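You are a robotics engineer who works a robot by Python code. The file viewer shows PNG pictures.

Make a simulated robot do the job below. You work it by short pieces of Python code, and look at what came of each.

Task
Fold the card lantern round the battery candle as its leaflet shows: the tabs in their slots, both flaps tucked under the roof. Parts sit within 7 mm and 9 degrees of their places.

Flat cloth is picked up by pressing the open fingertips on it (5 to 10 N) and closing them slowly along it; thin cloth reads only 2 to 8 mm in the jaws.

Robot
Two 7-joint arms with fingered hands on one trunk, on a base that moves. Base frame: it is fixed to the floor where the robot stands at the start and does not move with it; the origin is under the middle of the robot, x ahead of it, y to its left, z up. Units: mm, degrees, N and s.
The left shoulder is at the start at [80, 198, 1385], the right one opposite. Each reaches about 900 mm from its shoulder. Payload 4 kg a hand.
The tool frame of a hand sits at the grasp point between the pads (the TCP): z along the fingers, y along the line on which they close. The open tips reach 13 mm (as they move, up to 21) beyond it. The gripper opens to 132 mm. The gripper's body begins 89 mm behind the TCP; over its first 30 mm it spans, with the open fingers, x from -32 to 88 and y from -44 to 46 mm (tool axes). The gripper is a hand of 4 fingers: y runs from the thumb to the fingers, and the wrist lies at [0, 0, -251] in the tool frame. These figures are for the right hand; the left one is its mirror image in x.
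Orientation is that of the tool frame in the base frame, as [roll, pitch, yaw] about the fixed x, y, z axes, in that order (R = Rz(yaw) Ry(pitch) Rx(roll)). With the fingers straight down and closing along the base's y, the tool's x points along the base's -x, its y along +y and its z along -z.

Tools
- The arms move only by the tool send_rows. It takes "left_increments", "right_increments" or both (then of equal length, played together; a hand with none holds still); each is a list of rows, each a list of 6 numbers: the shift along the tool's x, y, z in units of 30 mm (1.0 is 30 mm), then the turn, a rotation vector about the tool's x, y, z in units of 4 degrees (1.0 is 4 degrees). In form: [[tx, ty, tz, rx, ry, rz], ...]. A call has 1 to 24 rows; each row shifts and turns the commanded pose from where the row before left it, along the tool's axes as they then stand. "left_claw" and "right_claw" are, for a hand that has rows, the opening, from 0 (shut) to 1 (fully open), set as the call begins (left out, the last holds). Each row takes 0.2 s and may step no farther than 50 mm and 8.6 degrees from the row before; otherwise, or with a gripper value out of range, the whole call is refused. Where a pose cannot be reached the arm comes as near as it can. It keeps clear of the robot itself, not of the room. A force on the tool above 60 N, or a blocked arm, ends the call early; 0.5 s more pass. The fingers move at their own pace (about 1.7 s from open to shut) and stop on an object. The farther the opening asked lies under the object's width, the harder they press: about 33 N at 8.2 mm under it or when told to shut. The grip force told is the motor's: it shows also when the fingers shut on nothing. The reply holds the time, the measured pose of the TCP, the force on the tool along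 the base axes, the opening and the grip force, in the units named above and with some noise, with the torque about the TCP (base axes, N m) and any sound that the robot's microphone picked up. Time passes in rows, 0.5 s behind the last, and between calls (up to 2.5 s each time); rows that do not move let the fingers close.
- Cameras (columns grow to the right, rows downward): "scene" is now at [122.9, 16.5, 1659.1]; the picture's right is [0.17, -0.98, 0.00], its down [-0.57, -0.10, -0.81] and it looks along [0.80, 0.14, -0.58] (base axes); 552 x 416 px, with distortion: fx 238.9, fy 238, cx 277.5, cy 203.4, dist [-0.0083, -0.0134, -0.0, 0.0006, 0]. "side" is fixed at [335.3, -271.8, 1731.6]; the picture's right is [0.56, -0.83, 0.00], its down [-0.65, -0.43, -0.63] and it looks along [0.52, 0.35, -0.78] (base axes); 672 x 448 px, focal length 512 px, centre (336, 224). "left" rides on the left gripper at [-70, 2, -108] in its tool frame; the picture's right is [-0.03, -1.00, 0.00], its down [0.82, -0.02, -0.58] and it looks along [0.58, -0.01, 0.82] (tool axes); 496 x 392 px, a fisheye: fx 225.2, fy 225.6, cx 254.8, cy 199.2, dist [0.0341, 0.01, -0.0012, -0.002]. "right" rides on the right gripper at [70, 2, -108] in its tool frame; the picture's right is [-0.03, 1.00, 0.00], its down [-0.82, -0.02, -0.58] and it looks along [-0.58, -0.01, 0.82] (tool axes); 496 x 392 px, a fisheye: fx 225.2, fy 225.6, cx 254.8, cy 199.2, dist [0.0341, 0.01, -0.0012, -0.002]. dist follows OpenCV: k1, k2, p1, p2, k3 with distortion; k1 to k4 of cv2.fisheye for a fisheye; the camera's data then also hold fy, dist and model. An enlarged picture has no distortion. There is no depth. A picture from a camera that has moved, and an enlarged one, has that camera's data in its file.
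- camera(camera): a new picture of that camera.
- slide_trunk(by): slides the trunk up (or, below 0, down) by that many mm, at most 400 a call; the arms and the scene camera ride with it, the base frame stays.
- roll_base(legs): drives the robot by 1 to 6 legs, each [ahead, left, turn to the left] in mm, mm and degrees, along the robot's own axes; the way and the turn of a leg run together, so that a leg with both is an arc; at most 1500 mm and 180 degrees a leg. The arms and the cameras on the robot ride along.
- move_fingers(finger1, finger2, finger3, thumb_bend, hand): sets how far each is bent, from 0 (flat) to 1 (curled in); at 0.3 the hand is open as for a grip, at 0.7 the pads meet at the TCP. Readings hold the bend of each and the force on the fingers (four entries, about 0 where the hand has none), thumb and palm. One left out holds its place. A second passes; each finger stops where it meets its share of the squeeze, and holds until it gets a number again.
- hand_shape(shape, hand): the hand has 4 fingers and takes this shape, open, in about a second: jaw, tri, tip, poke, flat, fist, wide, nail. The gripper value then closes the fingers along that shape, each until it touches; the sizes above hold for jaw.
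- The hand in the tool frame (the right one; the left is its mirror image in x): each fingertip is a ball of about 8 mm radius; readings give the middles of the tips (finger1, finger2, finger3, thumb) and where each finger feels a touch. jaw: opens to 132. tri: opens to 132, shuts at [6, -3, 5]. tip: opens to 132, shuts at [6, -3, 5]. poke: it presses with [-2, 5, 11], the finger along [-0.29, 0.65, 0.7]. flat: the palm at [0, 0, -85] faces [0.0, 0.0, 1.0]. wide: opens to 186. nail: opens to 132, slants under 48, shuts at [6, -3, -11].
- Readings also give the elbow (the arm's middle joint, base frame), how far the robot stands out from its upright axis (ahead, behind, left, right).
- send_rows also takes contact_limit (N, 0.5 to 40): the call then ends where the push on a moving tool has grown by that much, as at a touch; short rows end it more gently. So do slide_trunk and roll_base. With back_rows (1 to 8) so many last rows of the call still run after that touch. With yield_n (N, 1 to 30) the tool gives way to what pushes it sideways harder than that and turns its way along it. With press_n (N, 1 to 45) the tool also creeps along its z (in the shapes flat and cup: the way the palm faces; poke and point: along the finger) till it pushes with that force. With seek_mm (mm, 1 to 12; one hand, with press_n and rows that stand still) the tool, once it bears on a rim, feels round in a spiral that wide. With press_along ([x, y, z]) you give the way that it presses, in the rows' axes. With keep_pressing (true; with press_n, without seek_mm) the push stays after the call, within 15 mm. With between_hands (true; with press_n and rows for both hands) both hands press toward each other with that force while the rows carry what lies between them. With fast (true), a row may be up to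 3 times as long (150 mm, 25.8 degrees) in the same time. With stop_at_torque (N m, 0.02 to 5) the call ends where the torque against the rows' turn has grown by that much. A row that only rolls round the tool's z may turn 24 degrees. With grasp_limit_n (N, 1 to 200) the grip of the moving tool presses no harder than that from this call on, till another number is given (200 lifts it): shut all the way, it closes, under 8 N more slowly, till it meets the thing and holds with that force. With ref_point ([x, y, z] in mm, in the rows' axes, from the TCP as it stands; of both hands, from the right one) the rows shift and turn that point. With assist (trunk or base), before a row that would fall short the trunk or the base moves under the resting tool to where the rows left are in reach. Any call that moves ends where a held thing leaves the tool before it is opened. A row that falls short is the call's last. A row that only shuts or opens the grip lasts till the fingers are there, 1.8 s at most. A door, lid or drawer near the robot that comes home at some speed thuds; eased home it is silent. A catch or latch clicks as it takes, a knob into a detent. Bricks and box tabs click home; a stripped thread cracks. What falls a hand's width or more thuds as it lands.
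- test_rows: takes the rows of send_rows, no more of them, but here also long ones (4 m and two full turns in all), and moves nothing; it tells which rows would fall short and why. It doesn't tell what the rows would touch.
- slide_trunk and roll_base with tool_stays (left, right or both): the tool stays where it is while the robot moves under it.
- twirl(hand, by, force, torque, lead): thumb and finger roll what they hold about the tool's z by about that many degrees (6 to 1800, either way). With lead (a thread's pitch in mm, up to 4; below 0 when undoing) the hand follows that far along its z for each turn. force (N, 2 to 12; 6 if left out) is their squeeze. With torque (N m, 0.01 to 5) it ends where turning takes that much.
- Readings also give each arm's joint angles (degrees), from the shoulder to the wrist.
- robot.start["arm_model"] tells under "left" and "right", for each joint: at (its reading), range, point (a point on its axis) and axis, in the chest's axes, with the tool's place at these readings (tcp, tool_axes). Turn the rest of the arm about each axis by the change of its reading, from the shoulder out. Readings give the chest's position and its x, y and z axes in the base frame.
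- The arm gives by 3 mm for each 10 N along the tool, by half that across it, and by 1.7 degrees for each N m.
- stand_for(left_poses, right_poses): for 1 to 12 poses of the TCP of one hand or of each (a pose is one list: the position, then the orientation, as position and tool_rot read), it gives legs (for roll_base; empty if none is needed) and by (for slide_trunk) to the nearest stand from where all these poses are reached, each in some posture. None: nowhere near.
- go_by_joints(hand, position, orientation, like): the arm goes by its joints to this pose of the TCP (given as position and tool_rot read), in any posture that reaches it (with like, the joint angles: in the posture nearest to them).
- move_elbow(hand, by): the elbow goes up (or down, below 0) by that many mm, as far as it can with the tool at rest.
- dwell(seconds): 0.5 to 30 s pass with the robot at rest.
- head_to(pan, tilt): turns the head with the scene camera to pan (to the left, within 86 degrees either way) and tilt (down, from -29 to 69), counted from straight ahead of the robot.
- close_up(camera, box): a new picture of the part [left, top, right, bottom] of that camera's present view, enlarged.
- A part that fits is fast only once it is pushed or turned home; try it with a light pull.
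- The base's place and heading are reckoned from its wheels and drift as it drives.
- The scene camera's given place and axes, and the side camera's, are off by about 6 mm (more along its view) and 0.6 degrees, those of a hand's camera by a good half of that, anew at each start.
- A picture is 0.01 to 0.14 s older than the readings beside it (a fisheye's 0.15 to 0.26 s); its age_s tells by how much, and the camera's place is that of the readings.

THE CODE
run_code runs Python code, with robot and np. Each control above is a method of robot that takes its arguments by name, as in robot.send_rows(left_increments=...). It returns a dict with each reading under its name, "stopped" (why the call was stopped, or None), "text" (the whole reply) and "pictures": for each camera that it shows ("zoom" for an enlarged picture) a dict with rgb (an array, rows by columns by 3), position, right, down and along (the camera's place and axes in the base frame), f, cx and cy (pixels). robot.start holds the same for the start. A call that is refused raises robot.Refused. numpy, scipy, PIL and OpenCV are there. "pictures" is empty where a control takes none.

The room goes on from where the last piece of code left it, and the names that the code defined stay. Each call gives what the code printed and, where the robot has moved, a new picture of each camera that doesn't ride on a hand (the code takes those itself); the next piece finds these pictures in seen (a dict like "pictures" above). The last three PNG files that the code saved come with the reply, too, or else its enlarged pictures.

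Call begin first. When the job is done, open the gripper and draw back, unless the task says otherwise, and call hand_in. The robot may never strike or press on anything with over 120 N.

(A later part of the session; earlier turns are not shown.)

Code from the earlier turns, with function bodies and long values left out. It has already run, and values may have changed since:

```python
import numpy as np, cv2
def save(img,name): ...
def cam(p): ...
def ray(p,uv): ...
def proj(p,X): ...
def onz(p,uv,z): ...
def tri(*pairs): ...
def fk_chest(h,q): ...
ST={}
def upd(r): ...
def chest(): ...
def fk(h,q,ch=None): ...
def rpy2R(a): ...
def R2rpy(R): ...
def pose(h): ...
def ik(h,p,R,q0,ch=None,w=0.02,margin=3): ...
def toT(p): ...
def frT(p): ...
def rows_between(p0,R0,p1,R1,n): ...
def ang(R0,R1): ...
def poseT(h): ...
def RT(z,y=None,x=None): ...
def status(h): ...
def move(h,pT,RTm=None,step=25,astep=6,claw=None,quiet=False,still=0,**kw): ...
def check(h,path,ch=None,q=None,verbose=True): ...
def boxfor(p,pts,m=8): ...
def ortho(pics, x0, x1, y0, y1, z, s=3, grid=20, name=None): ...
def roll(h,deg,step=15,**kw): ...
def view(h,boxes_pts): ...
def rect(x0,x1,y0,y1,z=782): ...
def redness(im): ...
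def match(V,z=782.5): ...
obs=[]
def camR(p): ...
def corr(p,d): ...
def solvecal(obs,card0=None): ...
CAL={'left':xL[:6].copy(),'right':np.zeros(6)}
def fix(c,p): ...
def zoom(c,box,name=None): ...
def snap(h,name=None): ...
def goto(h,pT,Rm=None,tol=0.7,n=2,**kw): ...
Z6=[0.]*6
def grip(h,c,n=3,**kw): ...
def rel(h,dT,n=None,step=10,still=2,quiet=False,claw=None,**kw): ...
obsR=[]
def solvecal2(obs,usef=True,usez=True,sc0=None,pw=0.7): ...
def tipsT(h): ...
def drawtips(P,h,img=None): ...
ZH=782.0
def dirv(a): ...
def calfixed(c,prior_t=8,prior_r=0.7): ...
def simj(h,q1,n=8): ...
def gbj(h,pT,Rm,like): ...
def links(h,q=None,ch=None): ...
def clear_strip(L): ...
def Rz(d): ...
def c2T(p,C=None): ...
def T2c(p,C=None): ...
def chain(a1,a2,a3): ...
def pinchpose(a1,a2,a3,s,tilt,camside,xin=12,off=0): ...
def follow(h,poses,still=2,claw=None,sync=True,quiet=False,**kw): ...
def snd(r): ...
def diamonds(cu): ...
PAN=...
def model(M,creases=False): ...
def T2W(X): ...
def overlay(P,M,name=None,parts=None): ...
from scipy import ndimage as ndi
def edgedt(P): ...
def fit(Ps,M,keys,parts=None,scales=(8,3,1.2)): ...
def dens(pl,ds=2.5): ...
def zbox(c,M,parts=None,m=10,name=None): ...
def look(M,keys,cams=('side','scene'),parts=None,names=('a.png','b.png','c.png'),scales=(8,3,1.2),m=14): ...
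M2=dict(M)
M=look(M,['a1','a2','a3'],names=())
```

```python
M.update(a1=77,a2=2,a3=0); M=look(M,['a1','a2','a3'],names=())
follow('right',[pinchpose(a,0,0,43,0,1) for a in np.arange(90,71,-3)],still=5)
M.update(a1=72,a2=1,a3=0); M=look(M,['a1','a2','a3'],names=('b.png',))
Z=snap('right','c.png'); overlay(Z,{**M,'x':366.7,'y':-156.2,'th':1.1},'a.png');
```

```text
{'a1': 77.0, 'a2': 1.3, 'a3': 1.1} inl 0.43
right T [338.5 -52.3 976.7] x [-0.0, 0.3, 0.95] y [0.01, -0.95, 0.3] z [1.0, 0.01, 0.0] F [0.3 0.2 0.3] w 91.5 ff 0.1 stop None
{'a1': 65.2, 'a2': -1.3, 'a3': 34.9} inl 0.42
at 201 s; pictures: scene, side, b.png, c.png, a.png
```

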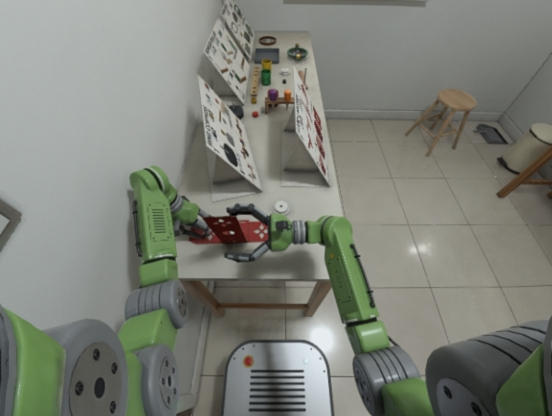

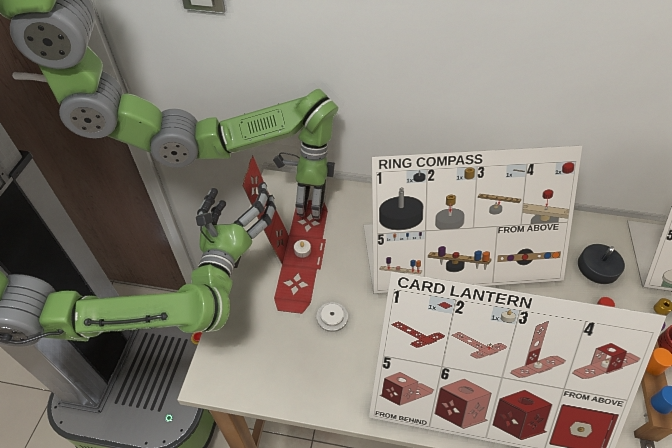

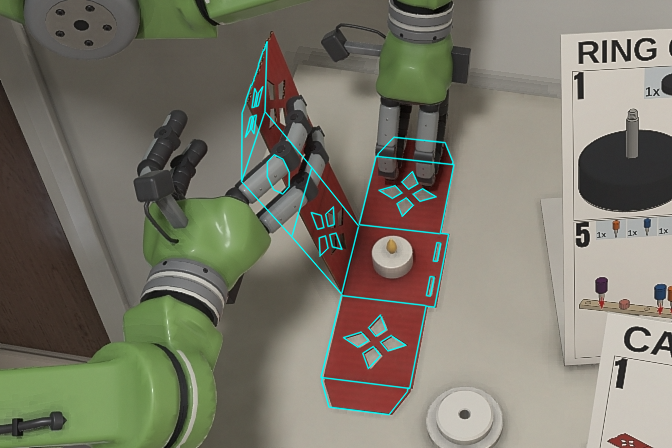

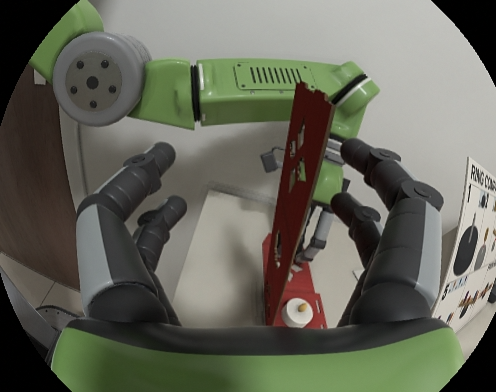

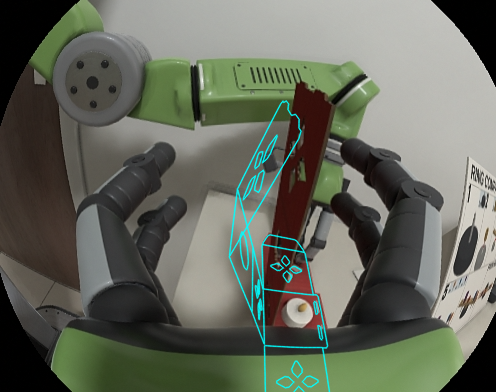

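```python
M.update(a1=77,a2=1,a3=1); M=look(M,['a1','a2','a3'],names=())
Zs=zoom('side',[355,140,415,200],'a.png'); Zr=zoom('right',[440,130,496,190],'b.png'); Zc=zoom('scene',[180,55,240,105],'c.png')
```

```text
{'a1': 65.4, 'a2': 27.5, 'a3': -13.2} inl 0.41
at 201 s; pictures: a.png, b.png, c.png
```

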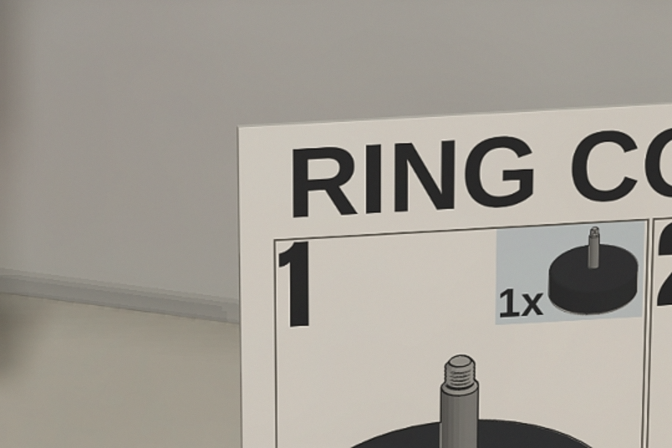

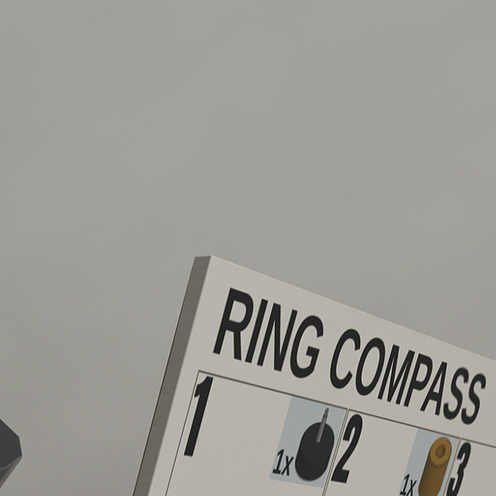

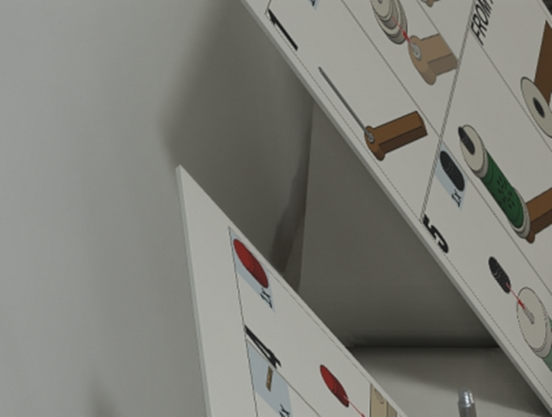

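```python
X,e=tri((Zs,(238,127)),(Zr,(210,257))); print(toT(X),e)
def search(Ps,M,grid,parts=None):
    import itertools
    DT=[edgedt(P) for P in Ps]; best=[]
    for vals in itertools.product(*grid.values()):
        m={**M,**dict(zip(grid,vals))}; X=T2W(np.vstack([dens(pl,5) for k,L in model(m).items() if not parts or k in parts for pl in L])); c=0
        for P,D in zip(Ps,DT):
            uv=proj(P,X); d=ndi.map_coordinates(D,[uv[:,1],uv[:,0]],order=1,mode='constant',cval=30); c+=np.mean(np.exp(-(d/4)**2))
        best.append((c,m))
    return max(best,key=lambda t:t[0])[1]
STRIP=('back','roof','front')
def look(M,keys,cams=('side','scene'),parts=None,names=('a.png','b.png','c.png'),scales=(3,1.2),m=18,grid=None):
    Zs=[zbox(c,M,parts,m) for c in cams]
    if grid: M=search(Zs,M,{k:M[k]+np.array(v) for k,v in grid.items()},parts)
    M=fit(Zs,M,keys,parts,scales)
    for Z,n in zip(Zs,names): overlay(Z,M,n)
    return M
M.update(a1=77,a2=1,a3=1); M=look(M,['a1','a2','a3'],parts=STRIP,grid={'a1':np.arange(-6,7,1.5),'a2':[-4,0,4]},names=('a.png','b.png'))
```

```text
[ 424.7 -296.3 1039.6] [1.3, 1.3]
{'a1': 77.6, 'a2': 0.3, 'a3': 1.4} inl 0.45
at 201 s; pictures: a.png, b.png
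```

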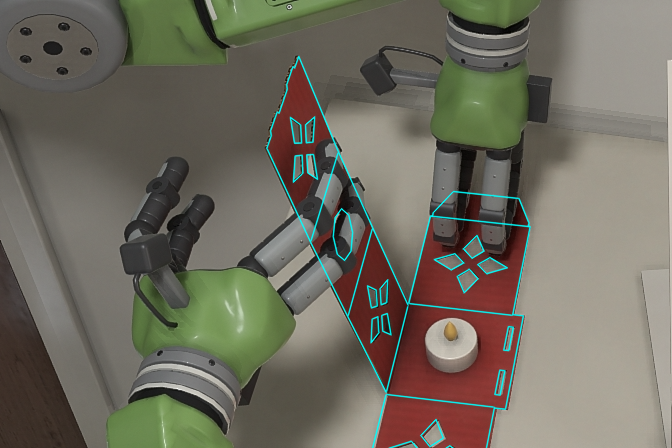

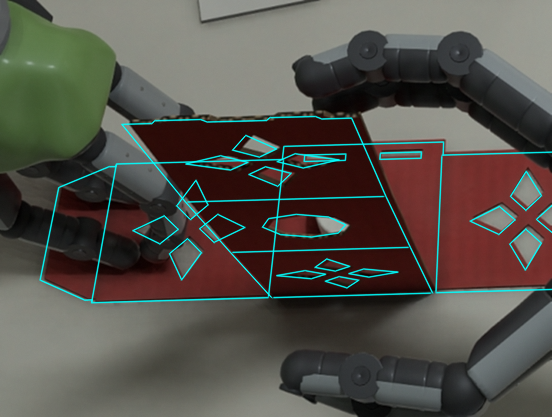

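```python
r=rel('left',[0,35,0],step=3,still=3,press_n=7,keep_pressing=True); print(ST['left_finger forces'])
M.update(y=M['y']+30); M=look(M,['x','y','th','a1','a2','a3'],grid={'y':np.arange(-4,7,2),'x':[-3,0,3],'th':[-3,-1.5,0,1.5,3]},names=('a.png','b.png'))
P=snap('left'); Zl=[zoom('left',boxfor(P,rect(200,400,-175,-70)))]
ML=fit(Zl,{**M,'x':M['x']+3,'y':M['y']+2.5},['x','y','th'],parts=('base','wn','fn','back'),scales=(6,3,1.2)); overlay(Zl[0],ML,'c.png');
```

```text
left T [ 473.4 -123.3  798.1] x [0.0, -1.0, -0.03] y [-0.95, -0.01, 0.31] z [-0.31, 0.03, -0.95] F [-0.1 -2.5  7.4] w 3.3 ff 0.0 stop None
[0.1, 0.1, 6.0, 0.0, 0.5, 0.0]
{'x': 366.3, 'y': -134.6, 'th': 4.0, 'a1': 75.2, 'a2': 2.4, 'a3': 0.6} inl 0.62
{'x': 374.1, 'y': -130.6, 'th': 2.1} inl 0.67
at 204 s; pictures: scene, side, a.png, b.png, c.png
```

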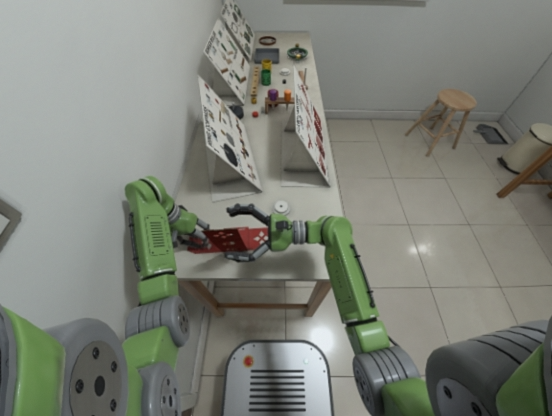

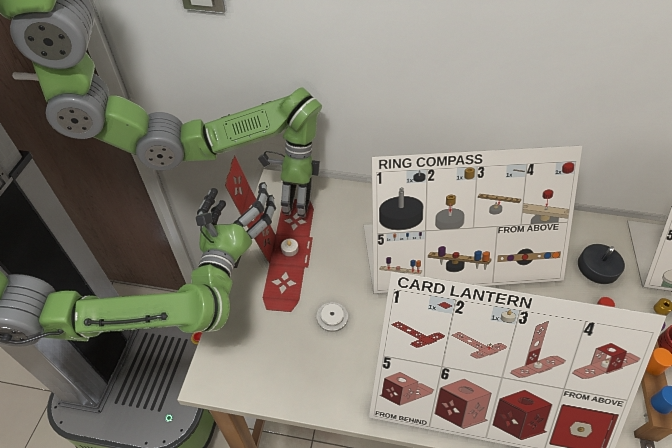

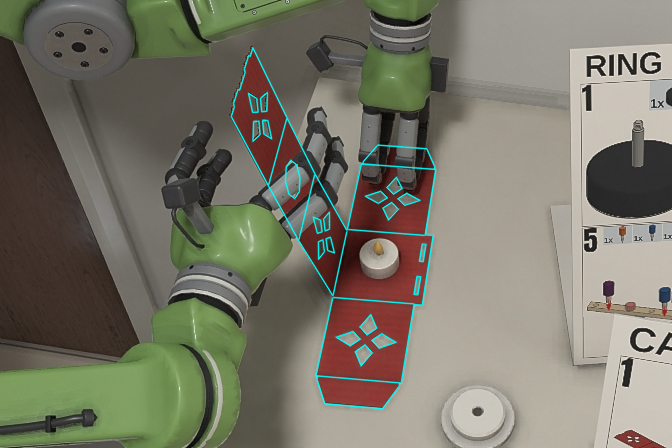

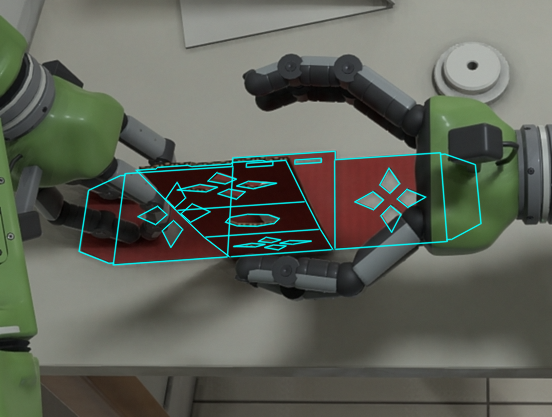

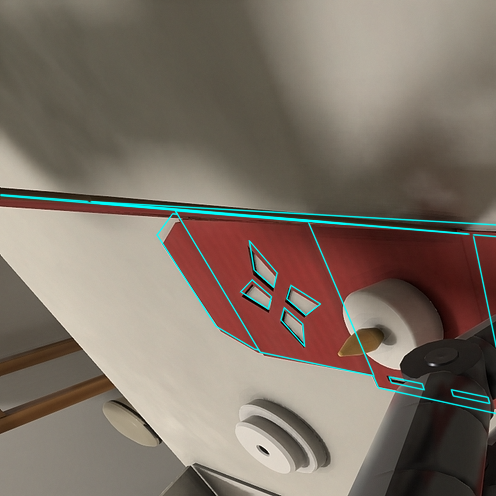

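```python
r=rel('left',[0,-0.8,0],step=3,still=4,press_n=7,keep_pressing=True); print(ST['left_finger forces'])
def lookR(M,keys,parts=None,grid=None,names=('a.png','b.png','c.png'),h='right',boxes=None,scales=(4,1.5)):
    P=snap(h)
    Zs=[zoom(h,b) for b in boxes] if boxes else [zbox(h,M,parts,12)]
    if grid: M=search(Zs,M,{k:M[k]+np.array(v) for k,v in grid.items()},parts)
    if keys: M=fit(Zs,M,keys,parts,scales)
    for Z,n in zip(Zs,names): overlay(Z,M,n)
    return M
MR={**M,'x':M['x']-1.3,'y':M['y']+5.8}
MR=lookR(MR,['x','y','th','a1','a2','a3'],parts=('back','roof','front','base','wf'),boxes=[[190,200,340,340],[190,60,350,230]],grid={'x':[-4,-2,0,2,4],'y':[-3,-1.5,0,1.5,3],'a1':[-2,-1,0,1,2]})
```

```text
left T [ 473.3 -123.6  798.5] x [0.0, -1.0, -0.03] y [-0.95, -0.01, 0.31] z [-0.31, 0.03, -0.95] F [-0.8  1.4  8.4] w 2.9 ff 0.0 stop None
[0.0, 0.0, 7.3, 0.1, 0.9, 0.1]
{'x': 367.5, 'y': -130.8, 'th': 3.4, 'a1': 75.1, 'a2': 0.8, 'a3': 2.0} inl 0.33
at 205 s; pictures: scene, side, a.png, b.png
```

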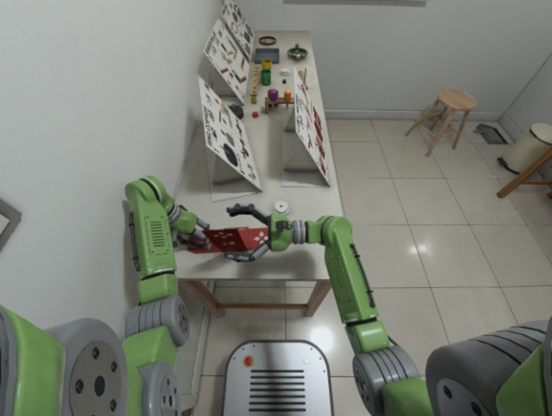

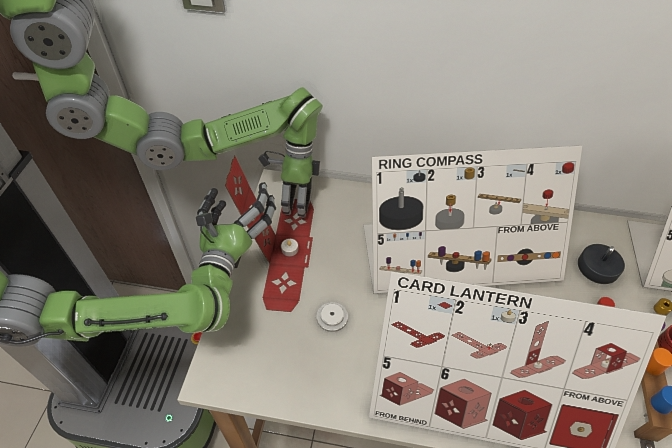

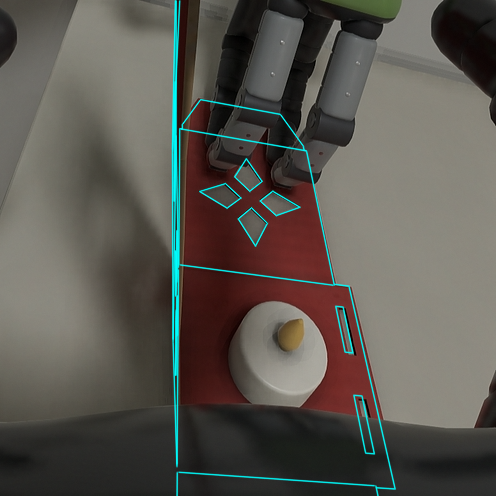

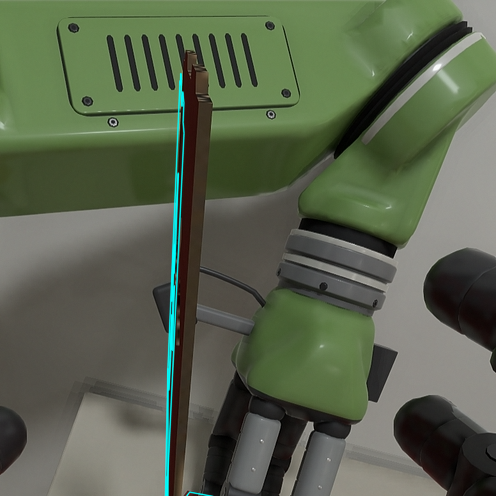

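```python
r=upd(robot.send_rows(left_increments=[[0,0,0,0,0.9/4,0]]+[Z6]*5,press_n=8,keep_pressing=True)); print(ST['left_finger forces'])
CARDR=dict(c=np.array([367.0,-130.6,0]),th=3.7)
p,R=pinchpose(76,1,1,43,0,1); move('right',p,R,step=6,still=0,quiet=True)
grip('right',0.08,n=7)
follow('right',[pinchpose(a,min(8,(a-76)*0.25),0,43,0,1,off=4) for a in np.arange(76,131.5,2.75)],still=4)
M.update(a1=131,a2=8,a3=0); M=look(M,['a1','a2','a3'],parts=STRIP,grid={'a1':np.arange(-6,7,1.5),'a2':[-4,0,4]},names=('a.png','b.png'))
snap('right','c.png'); print(ST['left_finger forces'])
```

```text
[0.0, 0.0, 4.4, 0.0, 5.1, 0.0]
right T [334.1 -47.5 984.6] x [-0.02, 0.21, 0.98] y [0.06, -0.98, 0.21] z [1.0, 0.06, 0.0] F [0.6 0.2 0. ] w 11.6 ff 0.0 stop stopped in row 7 (right hand): the held thing left the tool; the commanded pose is now the measured one
[0.0, 0.0, 0.0, 0.0, 0.0, 0.0] [[18.4, 12.7, 4.7], [-18.5, 13.5, 5.0], [-18.3, -13.6, 4.5], [17.3, -14.2, 4.8]]
right T [ 348.2 -244.2  922.3] x [0.06, -0.75, 0.66] y [0.04, -0.66, -0.75] z [1.0, 0.07, -0.0] F [-0.3  0.5  0.8] w 11.7 ff 0.0 stop None
{'a1': 132.7, 'a2': 3.4, 'a3': 3.9} inl 0.49
[0.1, 0.0, 5.0, 0.0, 1.7, 0.0]
at 217 s; pictures: scene, side, a.png, b.png, c.png
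```

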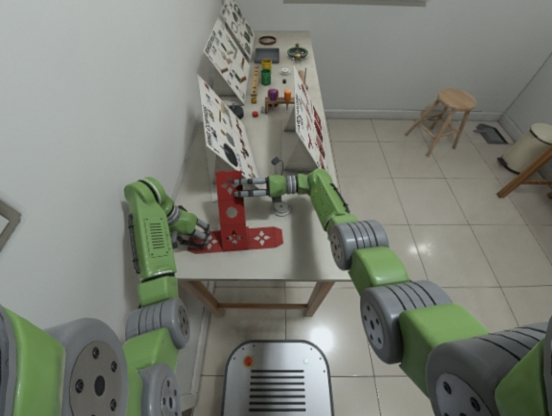

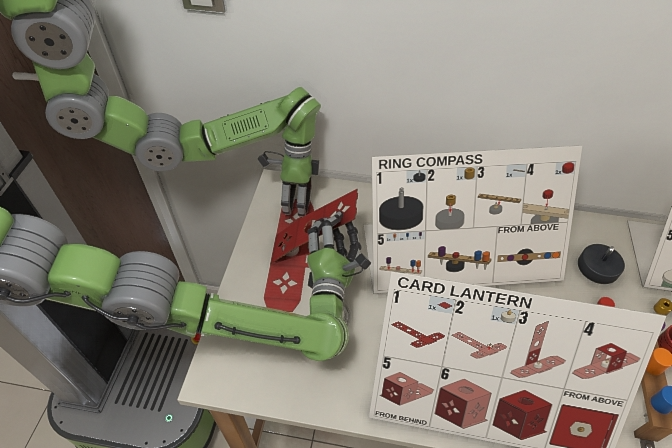

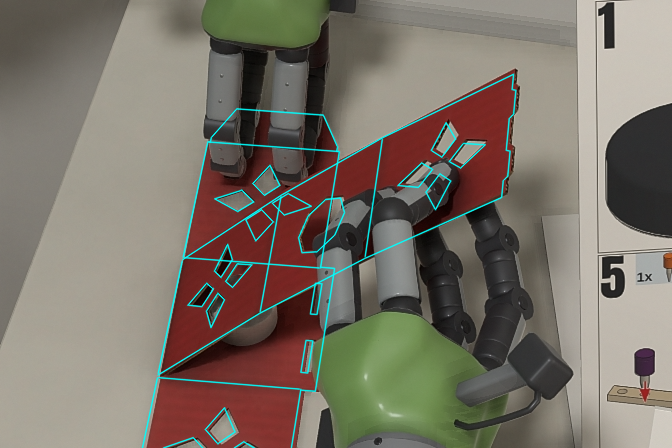

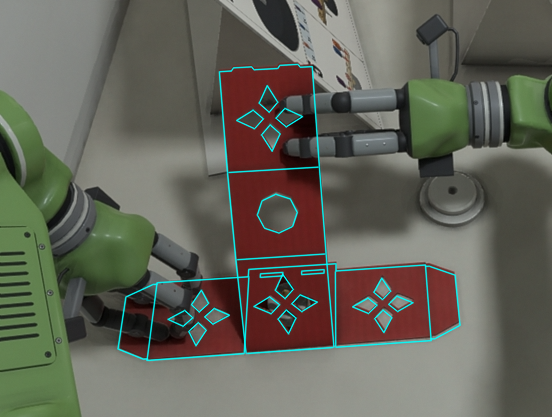

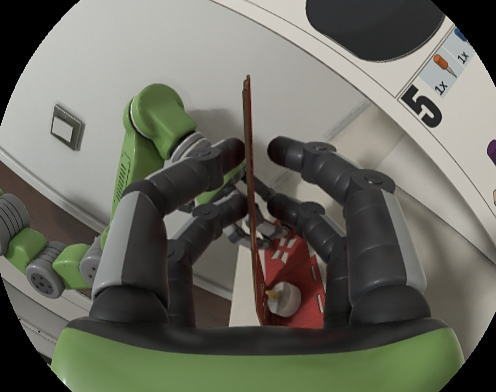

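```python
follow('right',[pinchpose(a,max(1,(a-90)*0.2),0,43,0,1,off=2) for a in np.arange(131,87,-3.1)],still=1)
grip('right',0.5,n=7)
M.update(a1=88,a2=1,a3=1); M=look(M,['a1','a2','a3'],parts=STRIP,grid={'a1':np.arange(-9,10,1.5)},names=('a.png',))
MR.update(a1=M['a1'],a2=1,a3=1)
MR=lookR(MR,['x','y','th','a1','a2','a3'],parts=('back','roof','front','base','wf'),boxes=[[190,200,340,340],[190,60,350,230]],grid={'a1':[-2,-1,0,1,2]},names=('b.png','c.png'))
```

```text
right T [336.9 -88.1 988.1] x [-0.0, 0.02, 1.0] y [0.06, -1.0, 0.02] z [1.0, 0.06, 0.0] F [0.8 0.1 0.2] w 11.7 ff 0.1 stop None
right T [337.  -88.1 988.3] x [-0.0, 0.02, 1.0] y [0.06, -1.0, 0.02] z [1.0, 0.06, 0.0] F [ 0.3 -0.6  0. ] w 64.9 ff 0.0 stop None
[0.0, 0.1, 0.0, 0.0, 0.0, 0.0] [[18.5, 40.4, 5.3], [-18.1, 41.5, 4.5], [-17.8, -40.7, 4.4], [17.2, -40.9, 5.1]]
{'a1': 97.0, 'a2': -18.6, 'a3': 12.9} inl 0.23
{'x': 366.3, 'y': -137.0, 'th': 6.4, 'a1': 90.2, 'a2': 7.9, 'a3': -34.3} inl 0.20
at 223 s; pictures: scene, side, a.png, b.png, c.png
```

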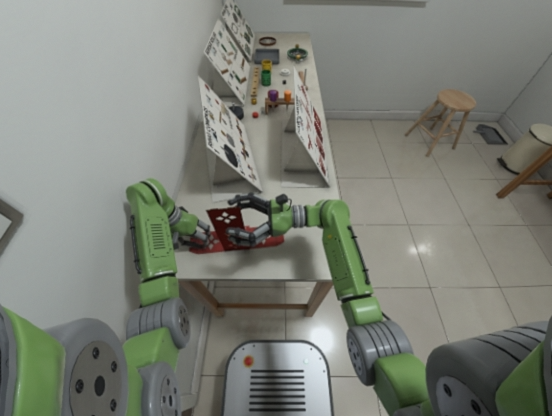

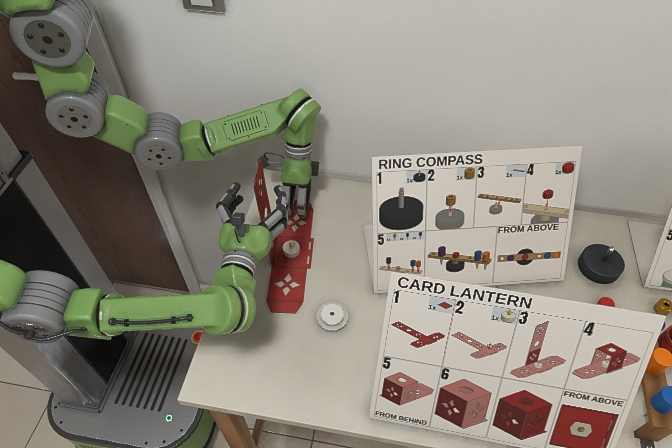

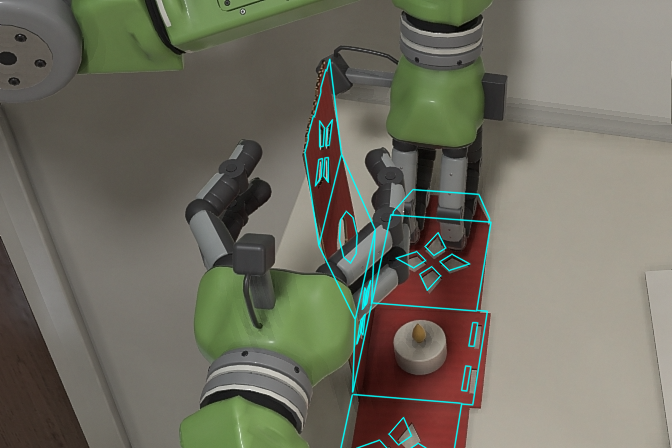

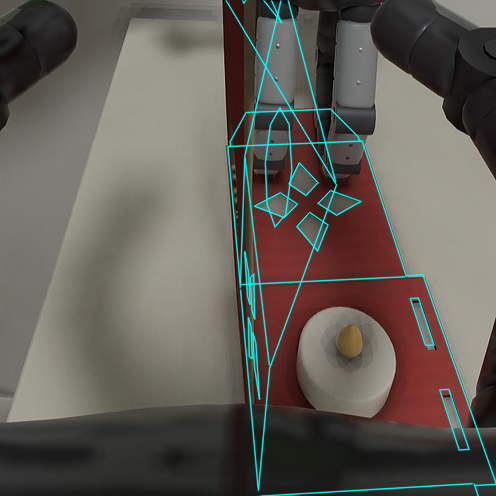

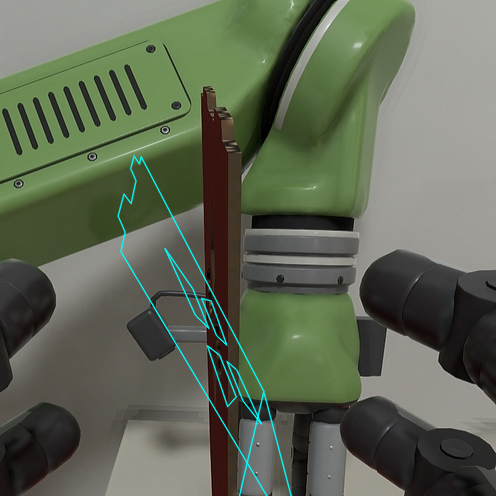

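```python
def press(h,n,dirT=(0,0,-1),rows=None,k=5):
    R=poseT(h)[1]; d=[float(v) for v in R.T@np.array(dirT,float)]
    r=upd(robot.send_rows(**{h+'_increments':(rows or [])+[Z6]*k},press_n=n,press_along=d,keep_pressing=True)); status(h); print(ST[h+'_finger forces']); return r
press('left',9)
M.update(a1=87,a2=1,a3=1)
BASE=('base','wf','wn','fn')
M=look(M,['x','y','th'],parts=BASE,grid={'y':np.arange(-9,4,2),'x':[-3,0,3],'th':[0,1.5,3,4.5]},names=())
M=look(M,['a1'],parts=STRIP,grid={'a1':np.arange(-6,7,1.)},names=('a.png',))
MR.update(a1=M['a1'],a2=1,a3=1)
MR=lookR(MR,['x','y','th'],parts=('base','wf'),boxes=[[190,200,340,340]],names=('b.png',))
MR=lookR(MR,['a1'],parts=STRIP,boxes=[[190,60,350,230]],grid={'a1':[-2,-1,0,1,2]},names=('c.png',))
```

```text
left T [ 472.3 -124.8  794.6] x [0.01, -1.0, -0.02] y [-0.95, -0.02, 0.31] z [-0.31, 0.02, -0.95] F [ 1.4 -0.2  8.6] w 3.5 ff 0.6 stop None
[0.0, 0.0, 4.3, 0.1, 7.1, 0.0]
{'x': 362.5, 'y': -139.7, 'th': 6.4} inl 0.70
{'a1': 87.4} inl 0.42
{'x': 365.9, 'y': -137.9, 'th': 7.0} inl 0.78
{'a1': 86.6} inl 0.25
at 225 s; pictures: scene, side, a.png, b.png, c.png
```

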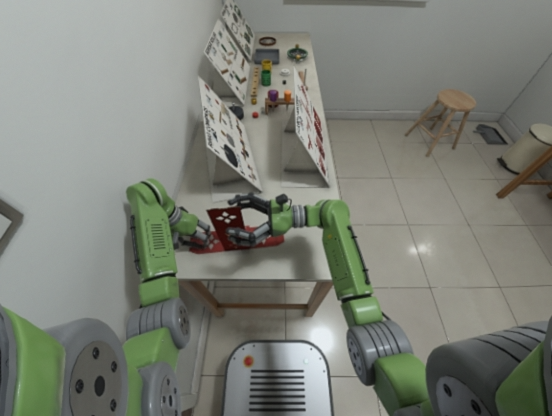

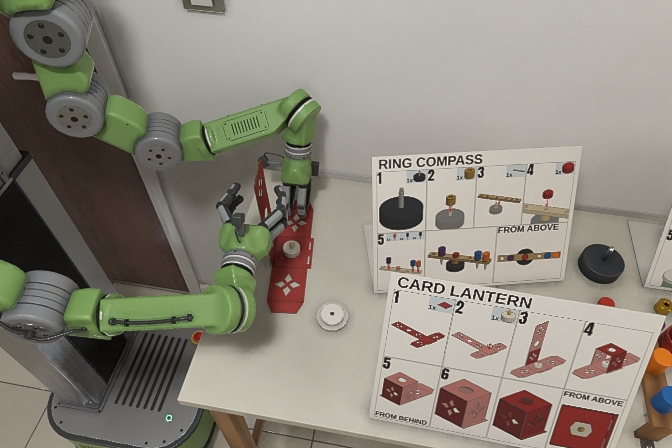

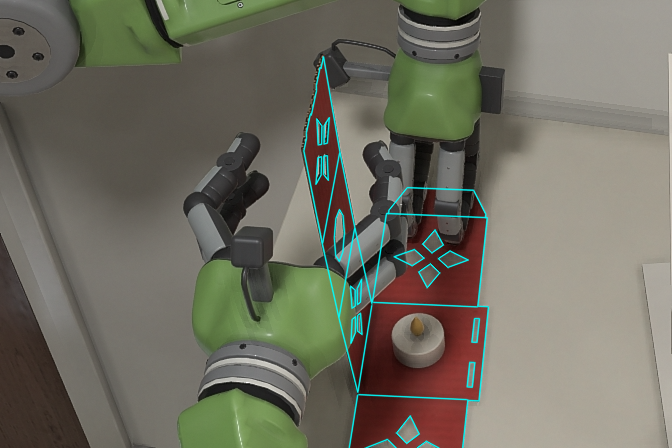

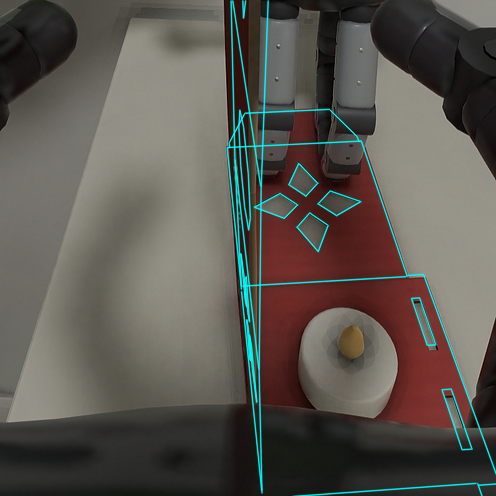

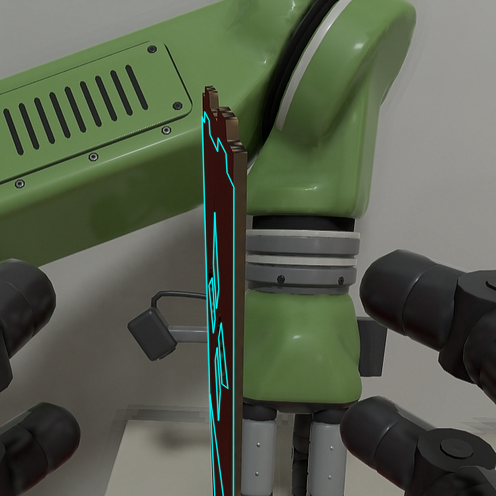

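```python
rel('right',[-45,-3,0],still=3)
Vt=[]
for d in ([0,0,0],[0,-90,0],[0,0,-70]):
    if any(d): rel('right',d,step=15,still=5)
    P=snap('right'); Z=zoom('right',boxfor(P,rect(330,500,-190,-90),6)); Vt.append(Z); print(toT(Z['position']))
o=[ortho([Z],320,520,-200,-80,782.5,s=4,grid=10) for Z in Vt]
for im,n in zip(o,'abc'): save(im,n+'.png')
```

```text
right T [291.7 -90.6 989.8] x [-0.0, 0.02, 1.0] y [0.06, -1.0, 0.02] z [1.0, 0.06, 0.0] F [-0.8  0.2 -0.5] w 64.9 ff 0.1 stop None
[ 190.6  -95.6 1050.8]
right T [ 292.  -181.3  988.2] x [-0.0, 0.02, 1.0] y [0.06, -1.0, 0.02] z [1.0, 0.06, 0.0] F [ 0.2 -0.7  0.6] w 64.9 ff 0.1 stop None
[ 190.9 -186.6 1049.4]
right T [ 295.9 -178.5  918.2] x [-0.0, 0.02, 1.0] y [0.06, -1.0, 0.02] z [1.0, 0.06, 0.0] F [-0.5 -1.  -1.1] w 64.9 ff 0.1 stop None
[ 193.1 -184.7  978.9]
at 232 s; pictures: scene, side, a.png, b.png, c.png
```

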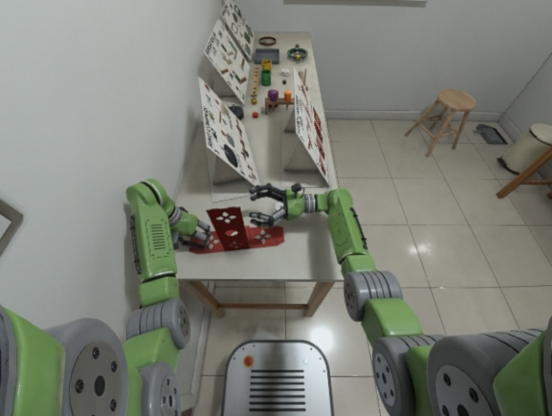

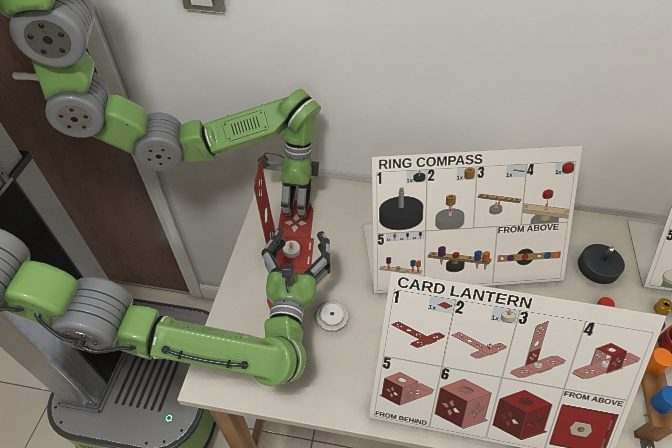

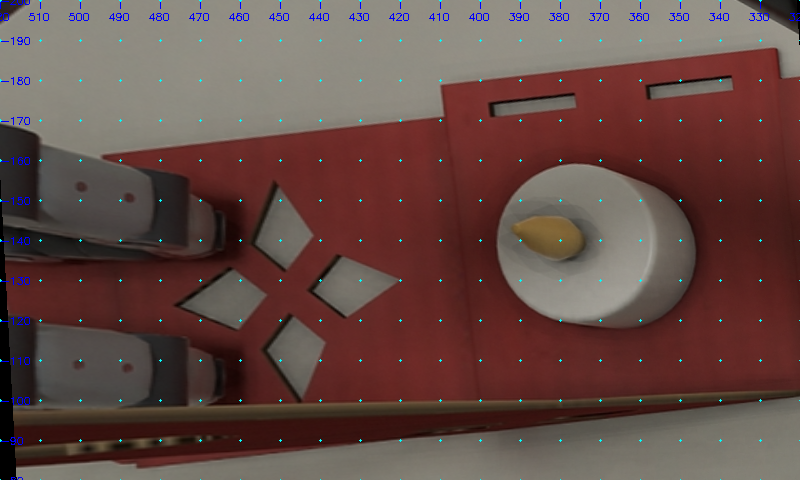

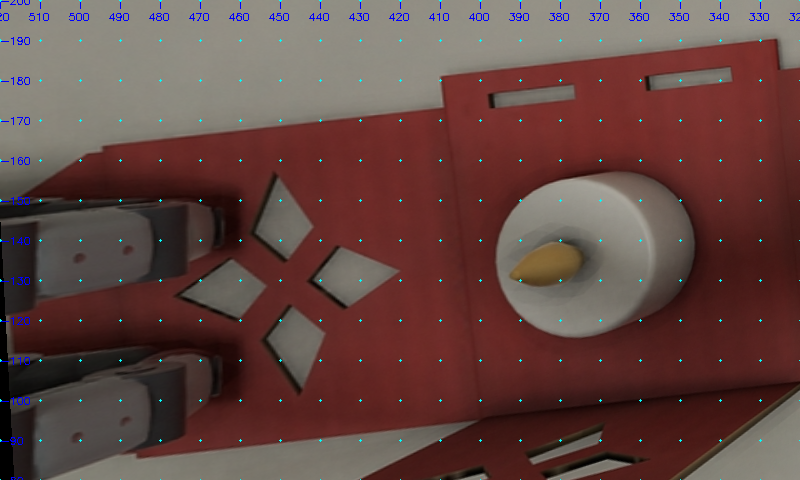

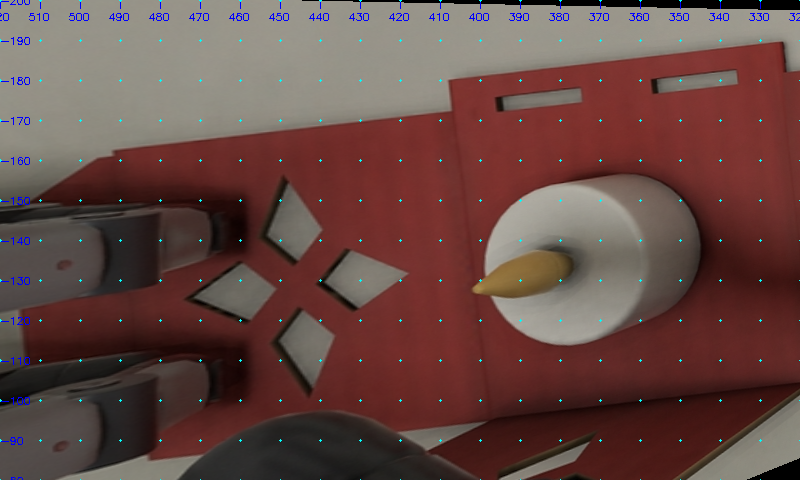

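```python
xL2,e,_=solvecal2(obs,0,0,0.9); print(np.round(xL2,2).tolist(),e)
xR2,e,_=solvecal2(obsR,0,0,0.9); print(np.round(xR2,2).tolist(),e)
CAL['left']=xL2[:6]; CAL['right']=xR2[:6]
SC=1.02
HB,HR,HF=87*SC,76.2*SC,85*SC; HW=85*SC; LF=27*SC; YB=38.6*SC; XW=40.4*SC; W2s=38.8*SC
PAN={k:[[(u*SC,v*SC) for u,v in pl] for pl in L] for k,L in PAN.items()}
def chain(a1,a2,a3):
    h0=np.array([0,YB,ZH]); h1=h0+HB*dirv(a1); h2=h1+HR*dirv(a1+a2); h3=h2+HF*dirv(a1+a2+a3)
    return h0,h1,h2,h3
def model(M,creases=False):
    out={}; ex=np.array([1.,0,0]); ey=np.array([0,1.,0]); ez=np.array([0,0,1.])
    def add(nm,key,o,t,w):
        L=[np.array([o+u*t+v*w for u,v in pl]) for pl in PAN[key]]
        if creases: L.append(np.array([o-39*w,o+39*w]))
        out[nm]=L
    h=chain(M['a1'],M['a2'],M['a3']); A=np.cumsum([M['a1'],M['a2'],M['a3']])
    for i,k in enumerate(('back','roof','front')): add(k,k,h[i],dirv(A[i]),ex)
    for s,w,f in((1,'wf','ff'),(-1,'wn','fn')):
        o=np.array([XW*s,0,ZH]); d=lambda a: s*ex*np.cos(np.radians(a))+ez*np.sin(np.radians(a))
        add(w,'wing',o,d(M[w]),ey); add(f,'flap',o+HW*d(M[w]),d(M[w]+M[f]),ey)
    out['base']=[np.array([[x*SC,y*SC,ZH] for x,y in pl]) for pl in [[(41,-38.5),(41,-46.3),(-41,-46.3),(-41,-38.5)]]+[[(s*8.8,-37),(s*29.8,-37),(s*29.8,-40.7),(s*8.8,-40.7),(s*8.8,-37)] for s in(1,-1)]]
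    R=Rz(M['th']); c=np.array([M['x'],M['y'],M.get('dz',0)])
    return {k:[pl@R.T+c for pl in v] for k,v in out.items()}
def pinchpose(a1,a2,a3,s,tilt,camside,xin=12,off=0):
    h0,h1,h2,h3=chain(a1,a2,a3); A=a1+a2+a3; t=dirv(A); n=dirv(A+90)
    p=h2+s*t+off*n; p[0]=-W2s+xin
    b=np.radians(tilt); z=np.cos(b)*np.array([1,0,0])+np.sin(b)*t
    return c2T(p),Rz(CARDR['th'])@RT(z,x=camside*t)
for c in ('side','scene'):
    P=snap(c); W=frT([419,-210,782]); v=np.array(P['position'])-W; dW=0.02*v
    CAL[c][:3]+=camR(P).T@dW; print(c,CAL[c])
M=look(M,['x','y','th'],parts=BASE,names=())
M=look(M,['a1','a2','a3'],parts=STRIP,names=('a.png',))
MR.update(a1=M['a1'],a2=1,a3=1)
MR=lookR(MR,['x','y','th'],parts=('base','wf'),names=('b.png',),grid={'x':[-4,-2,0,2,4],'y':[-3,0,3]})
MR=lookR(MR,['a1','a2','a3'],parts=STRIP,names=('c.png',))
```

```text
[1.61, 0.59, -3.76, 0.16, 0.17, 0.3, -3.57, -2.59, -0.1, 0.9, -0.0, -0.0] 0.3866676510312643
[-0.27, 3.85, 5.81, 0.36, -0.43, -0.16, -5.82, -0.64, 0.17, 0.9, 0.0, -0.0] 0.6834106886129929
side [-8.5 -3.7 10.7 -0.2  0.1  0.1]
scene [-3.5 -3.1 25.1 -0.1  0.1  0.2]
{'x': 360.9, 'y': -138.4, 'th': 6.5} inl 0.61
{'a1': 87.8, 'a2': 0.7, 'a3': 0.5} inl 0.50
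{'x': 359.0, 'y': -138.1, 'th': 6.6} inl 0.89
{'a1': 87.9, 'a2': -0.5, 'a3': 1.6} inl 0.62
at 232 s; pictures: a.png, b.png, c.png
```

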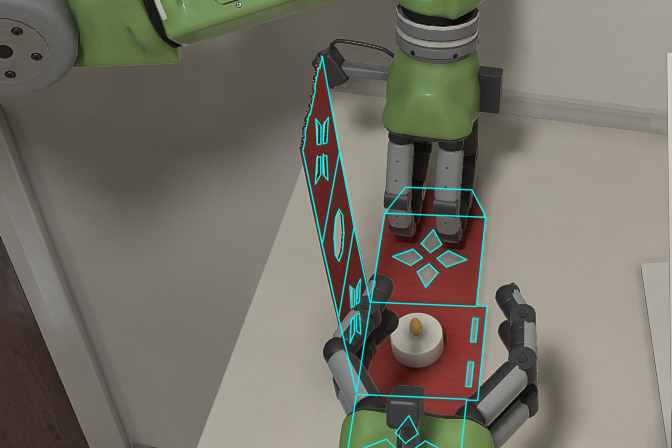

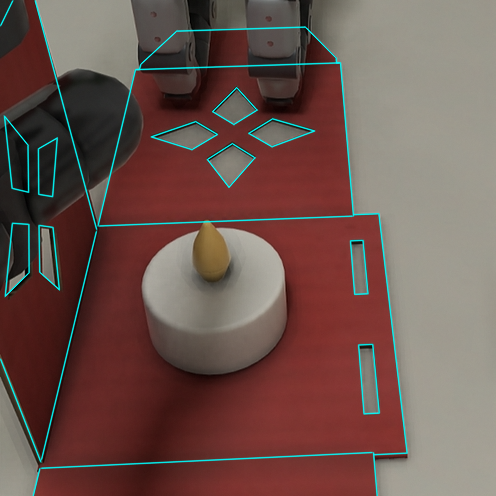

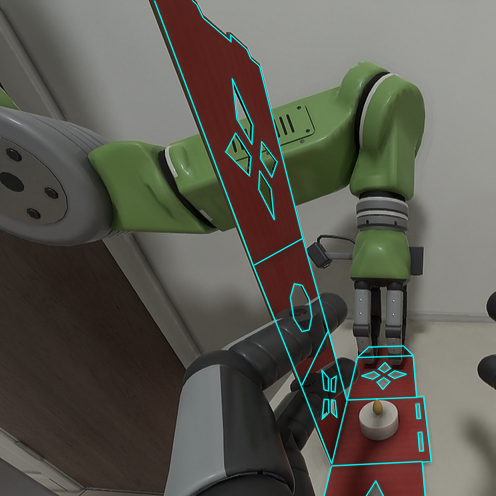

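```python
def setR(m): 
    global CARDR
    CARDR=dict(c=np.array([m['x'],m['y'],0.]),th=m['th'])
setR(MR)
p,R=pinchpose(87.9,0,1,43,-10,1,xin=-30)
move('right',p,R,step=15,claw=0.2,quiet=True)
p,R=pinchpose(87.9,0,1,43,-10,1,xin=11,off=-1)
goto('right',p,R,step=8)
MR=lookR(MR,['x','y','th'],parts=('base','wf'),names=('b.png',))
MR=lookR(MR,[],parts=STRIP,boxes=[[190,60,350,230]],names=('c.png',))
```

```text
right T [324.5 -93.3 992.4] x [0.17, 0.04, 0.98] y [0.11, -0.99, 0.02] z [0.98, 0.11, -0.18] F [ 0.1 -0.4  0.2] w 27.2 ff 0.0 stop None
{'x': 360.5, 'y': -136.3, 'th': 6.6} inl 0.90
at 238 s; pictures: scene, side, b.png, c.png
```

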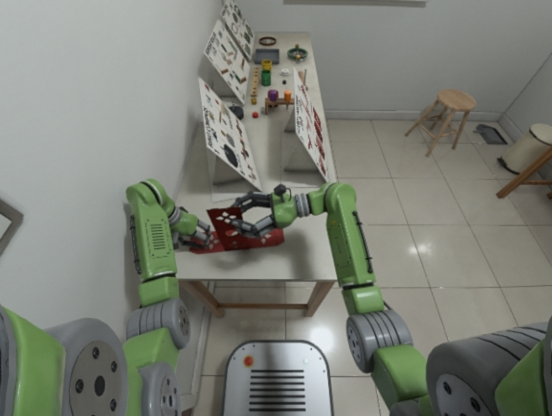

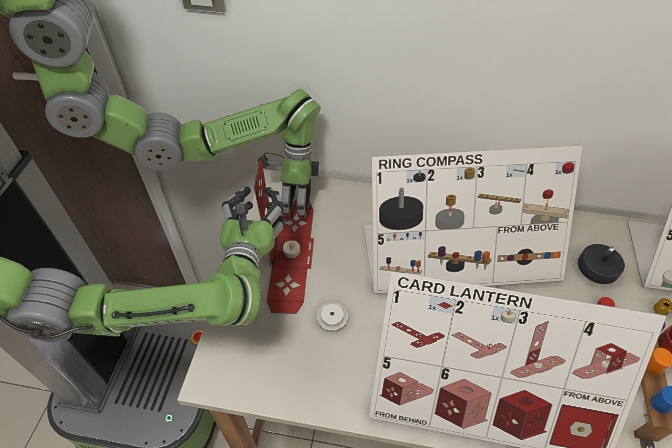

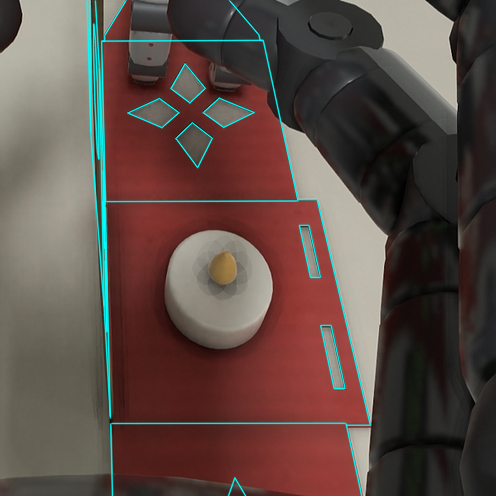

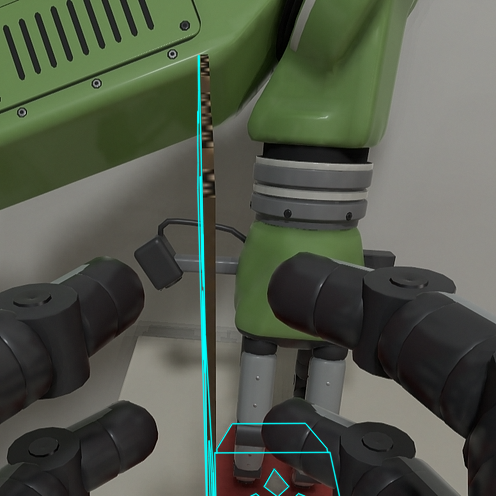

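```python
ZH=782.8
setR(dict(x=360,y=-137,th=6.6))
grip('right',0,n=7,grasp_limit_n=12)
def apath(keys,args,dmax=7,amax=3.0):
    out=[]
    for k0,k1 in zip(keys[:-1],keys[1:]):
        k0=np.array(k0,float);k1=np.array(k1,float)
        ps=[pinchpose(*(k0+(k1-k0)*s),*args[:-1],off=args[-1])[0] for s in np.linspace(0,1,11)]
        Lp=np.linalg.norm(np.diff(ps,axis=0),axis=1).sum()
        n=int(max(1,np.ceil(Lp/dmax),np.ceil(abs((k1-k0).sum())/amax)))
        out+=[pinchpose(*(k0+(k1-k0)*(i+1)/n),*args[:-1],off=args[-1]) for i in range(n)]
    return out
argsA=(42.5,-10,1,11,-1)
path=apath([(88,0,1),(86,30,8),(78,80,0)],argsA)
check('right',path[::6]+apath([(78,80,0),(65,125,-25)],argsA)[-1:])
follow('right',path,still=3)
status('left')
M.update(a1=78,a2=80,a3=0); M=look(M,['x','y','th'],parts=BASE,names=()); M=look(M,['a1','a2','a3'],parts=STRIP,names=('a.png','b.png'))
snap('right','c.png');
```

```text
right T [325.7 -94.  991.5] x [0.17, 0.04, 0.98] y [0.11, -0.99, 0.02] z [0.98, 0.11, -0.17] F [ 1.   0.4 -0.5] w 0.2 ff 12.1 stop None
[10.7, 10.0, 9.3, 0.1, 11.2, 0.0] [[17.7, 8.1, 4.7], [-17.7, 7.2, 3.7], [-18.2, -4.3, 4.5], [18.2, -3.5, 5.0]]
[327. -99. 992.] err 0.0 [  -8.  -16.   54.   65.  116. -112.   51.] elbow [  40.  174. 1001.] wrist [  81. -129. 1035.]
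[ 330. -129.  987.] err 0.0 [  -8.   -6.   52.   53.  119. -115.   67.] elbow [  45.  133. 1015.] wrist [  86. -171. 1028.]
[ 333. -157.  974.] err 0.0 [  -8.    5.   47.   41.  122. -117.   79.] elbow [  50.   93. 1030.] wrist [  91. -211. 1008.]
[ 336. -181.  946.] err 0.0 [  -8.   18.   37.   28.  123. -119.   86.] elbow [  56.   51. 1046.] wrist [  95. -244.  972.]
[ 336. -180.  862.] err 3.1 [  -8.   52.  -12.   19.  123. -118.   83.] elbow [  63.   -6. 1064.] wrist [  95. -247.  876.]
right T [ 338.1 -192.1  915.9] x [0.28, -0.89, 0.37] y [0.04, -0.37, -0.93] z [0.96, 0.27, -0.07] F [-0.1 -0.5  1.3] w 0.2 ff 12.1 stop None
left T [ 472.  -124.7  794.8] x [0.01, -1.0, -0.02] y [-0.95, -0.02, 0.31] z [-0.31, 0.01, -0.95] F [0.9 0.6 9.9] w 2.0 ff 0.6 stop None
{'x': 360.5, 'y': -138.1, 'th': 6.4} inl 0.57
{'a1': 79.0, 'a2': 77.5, 'a3': 3.9} inl 0.53
at 246 s; pictures: scene, side, a.png, b.png, c.png
```

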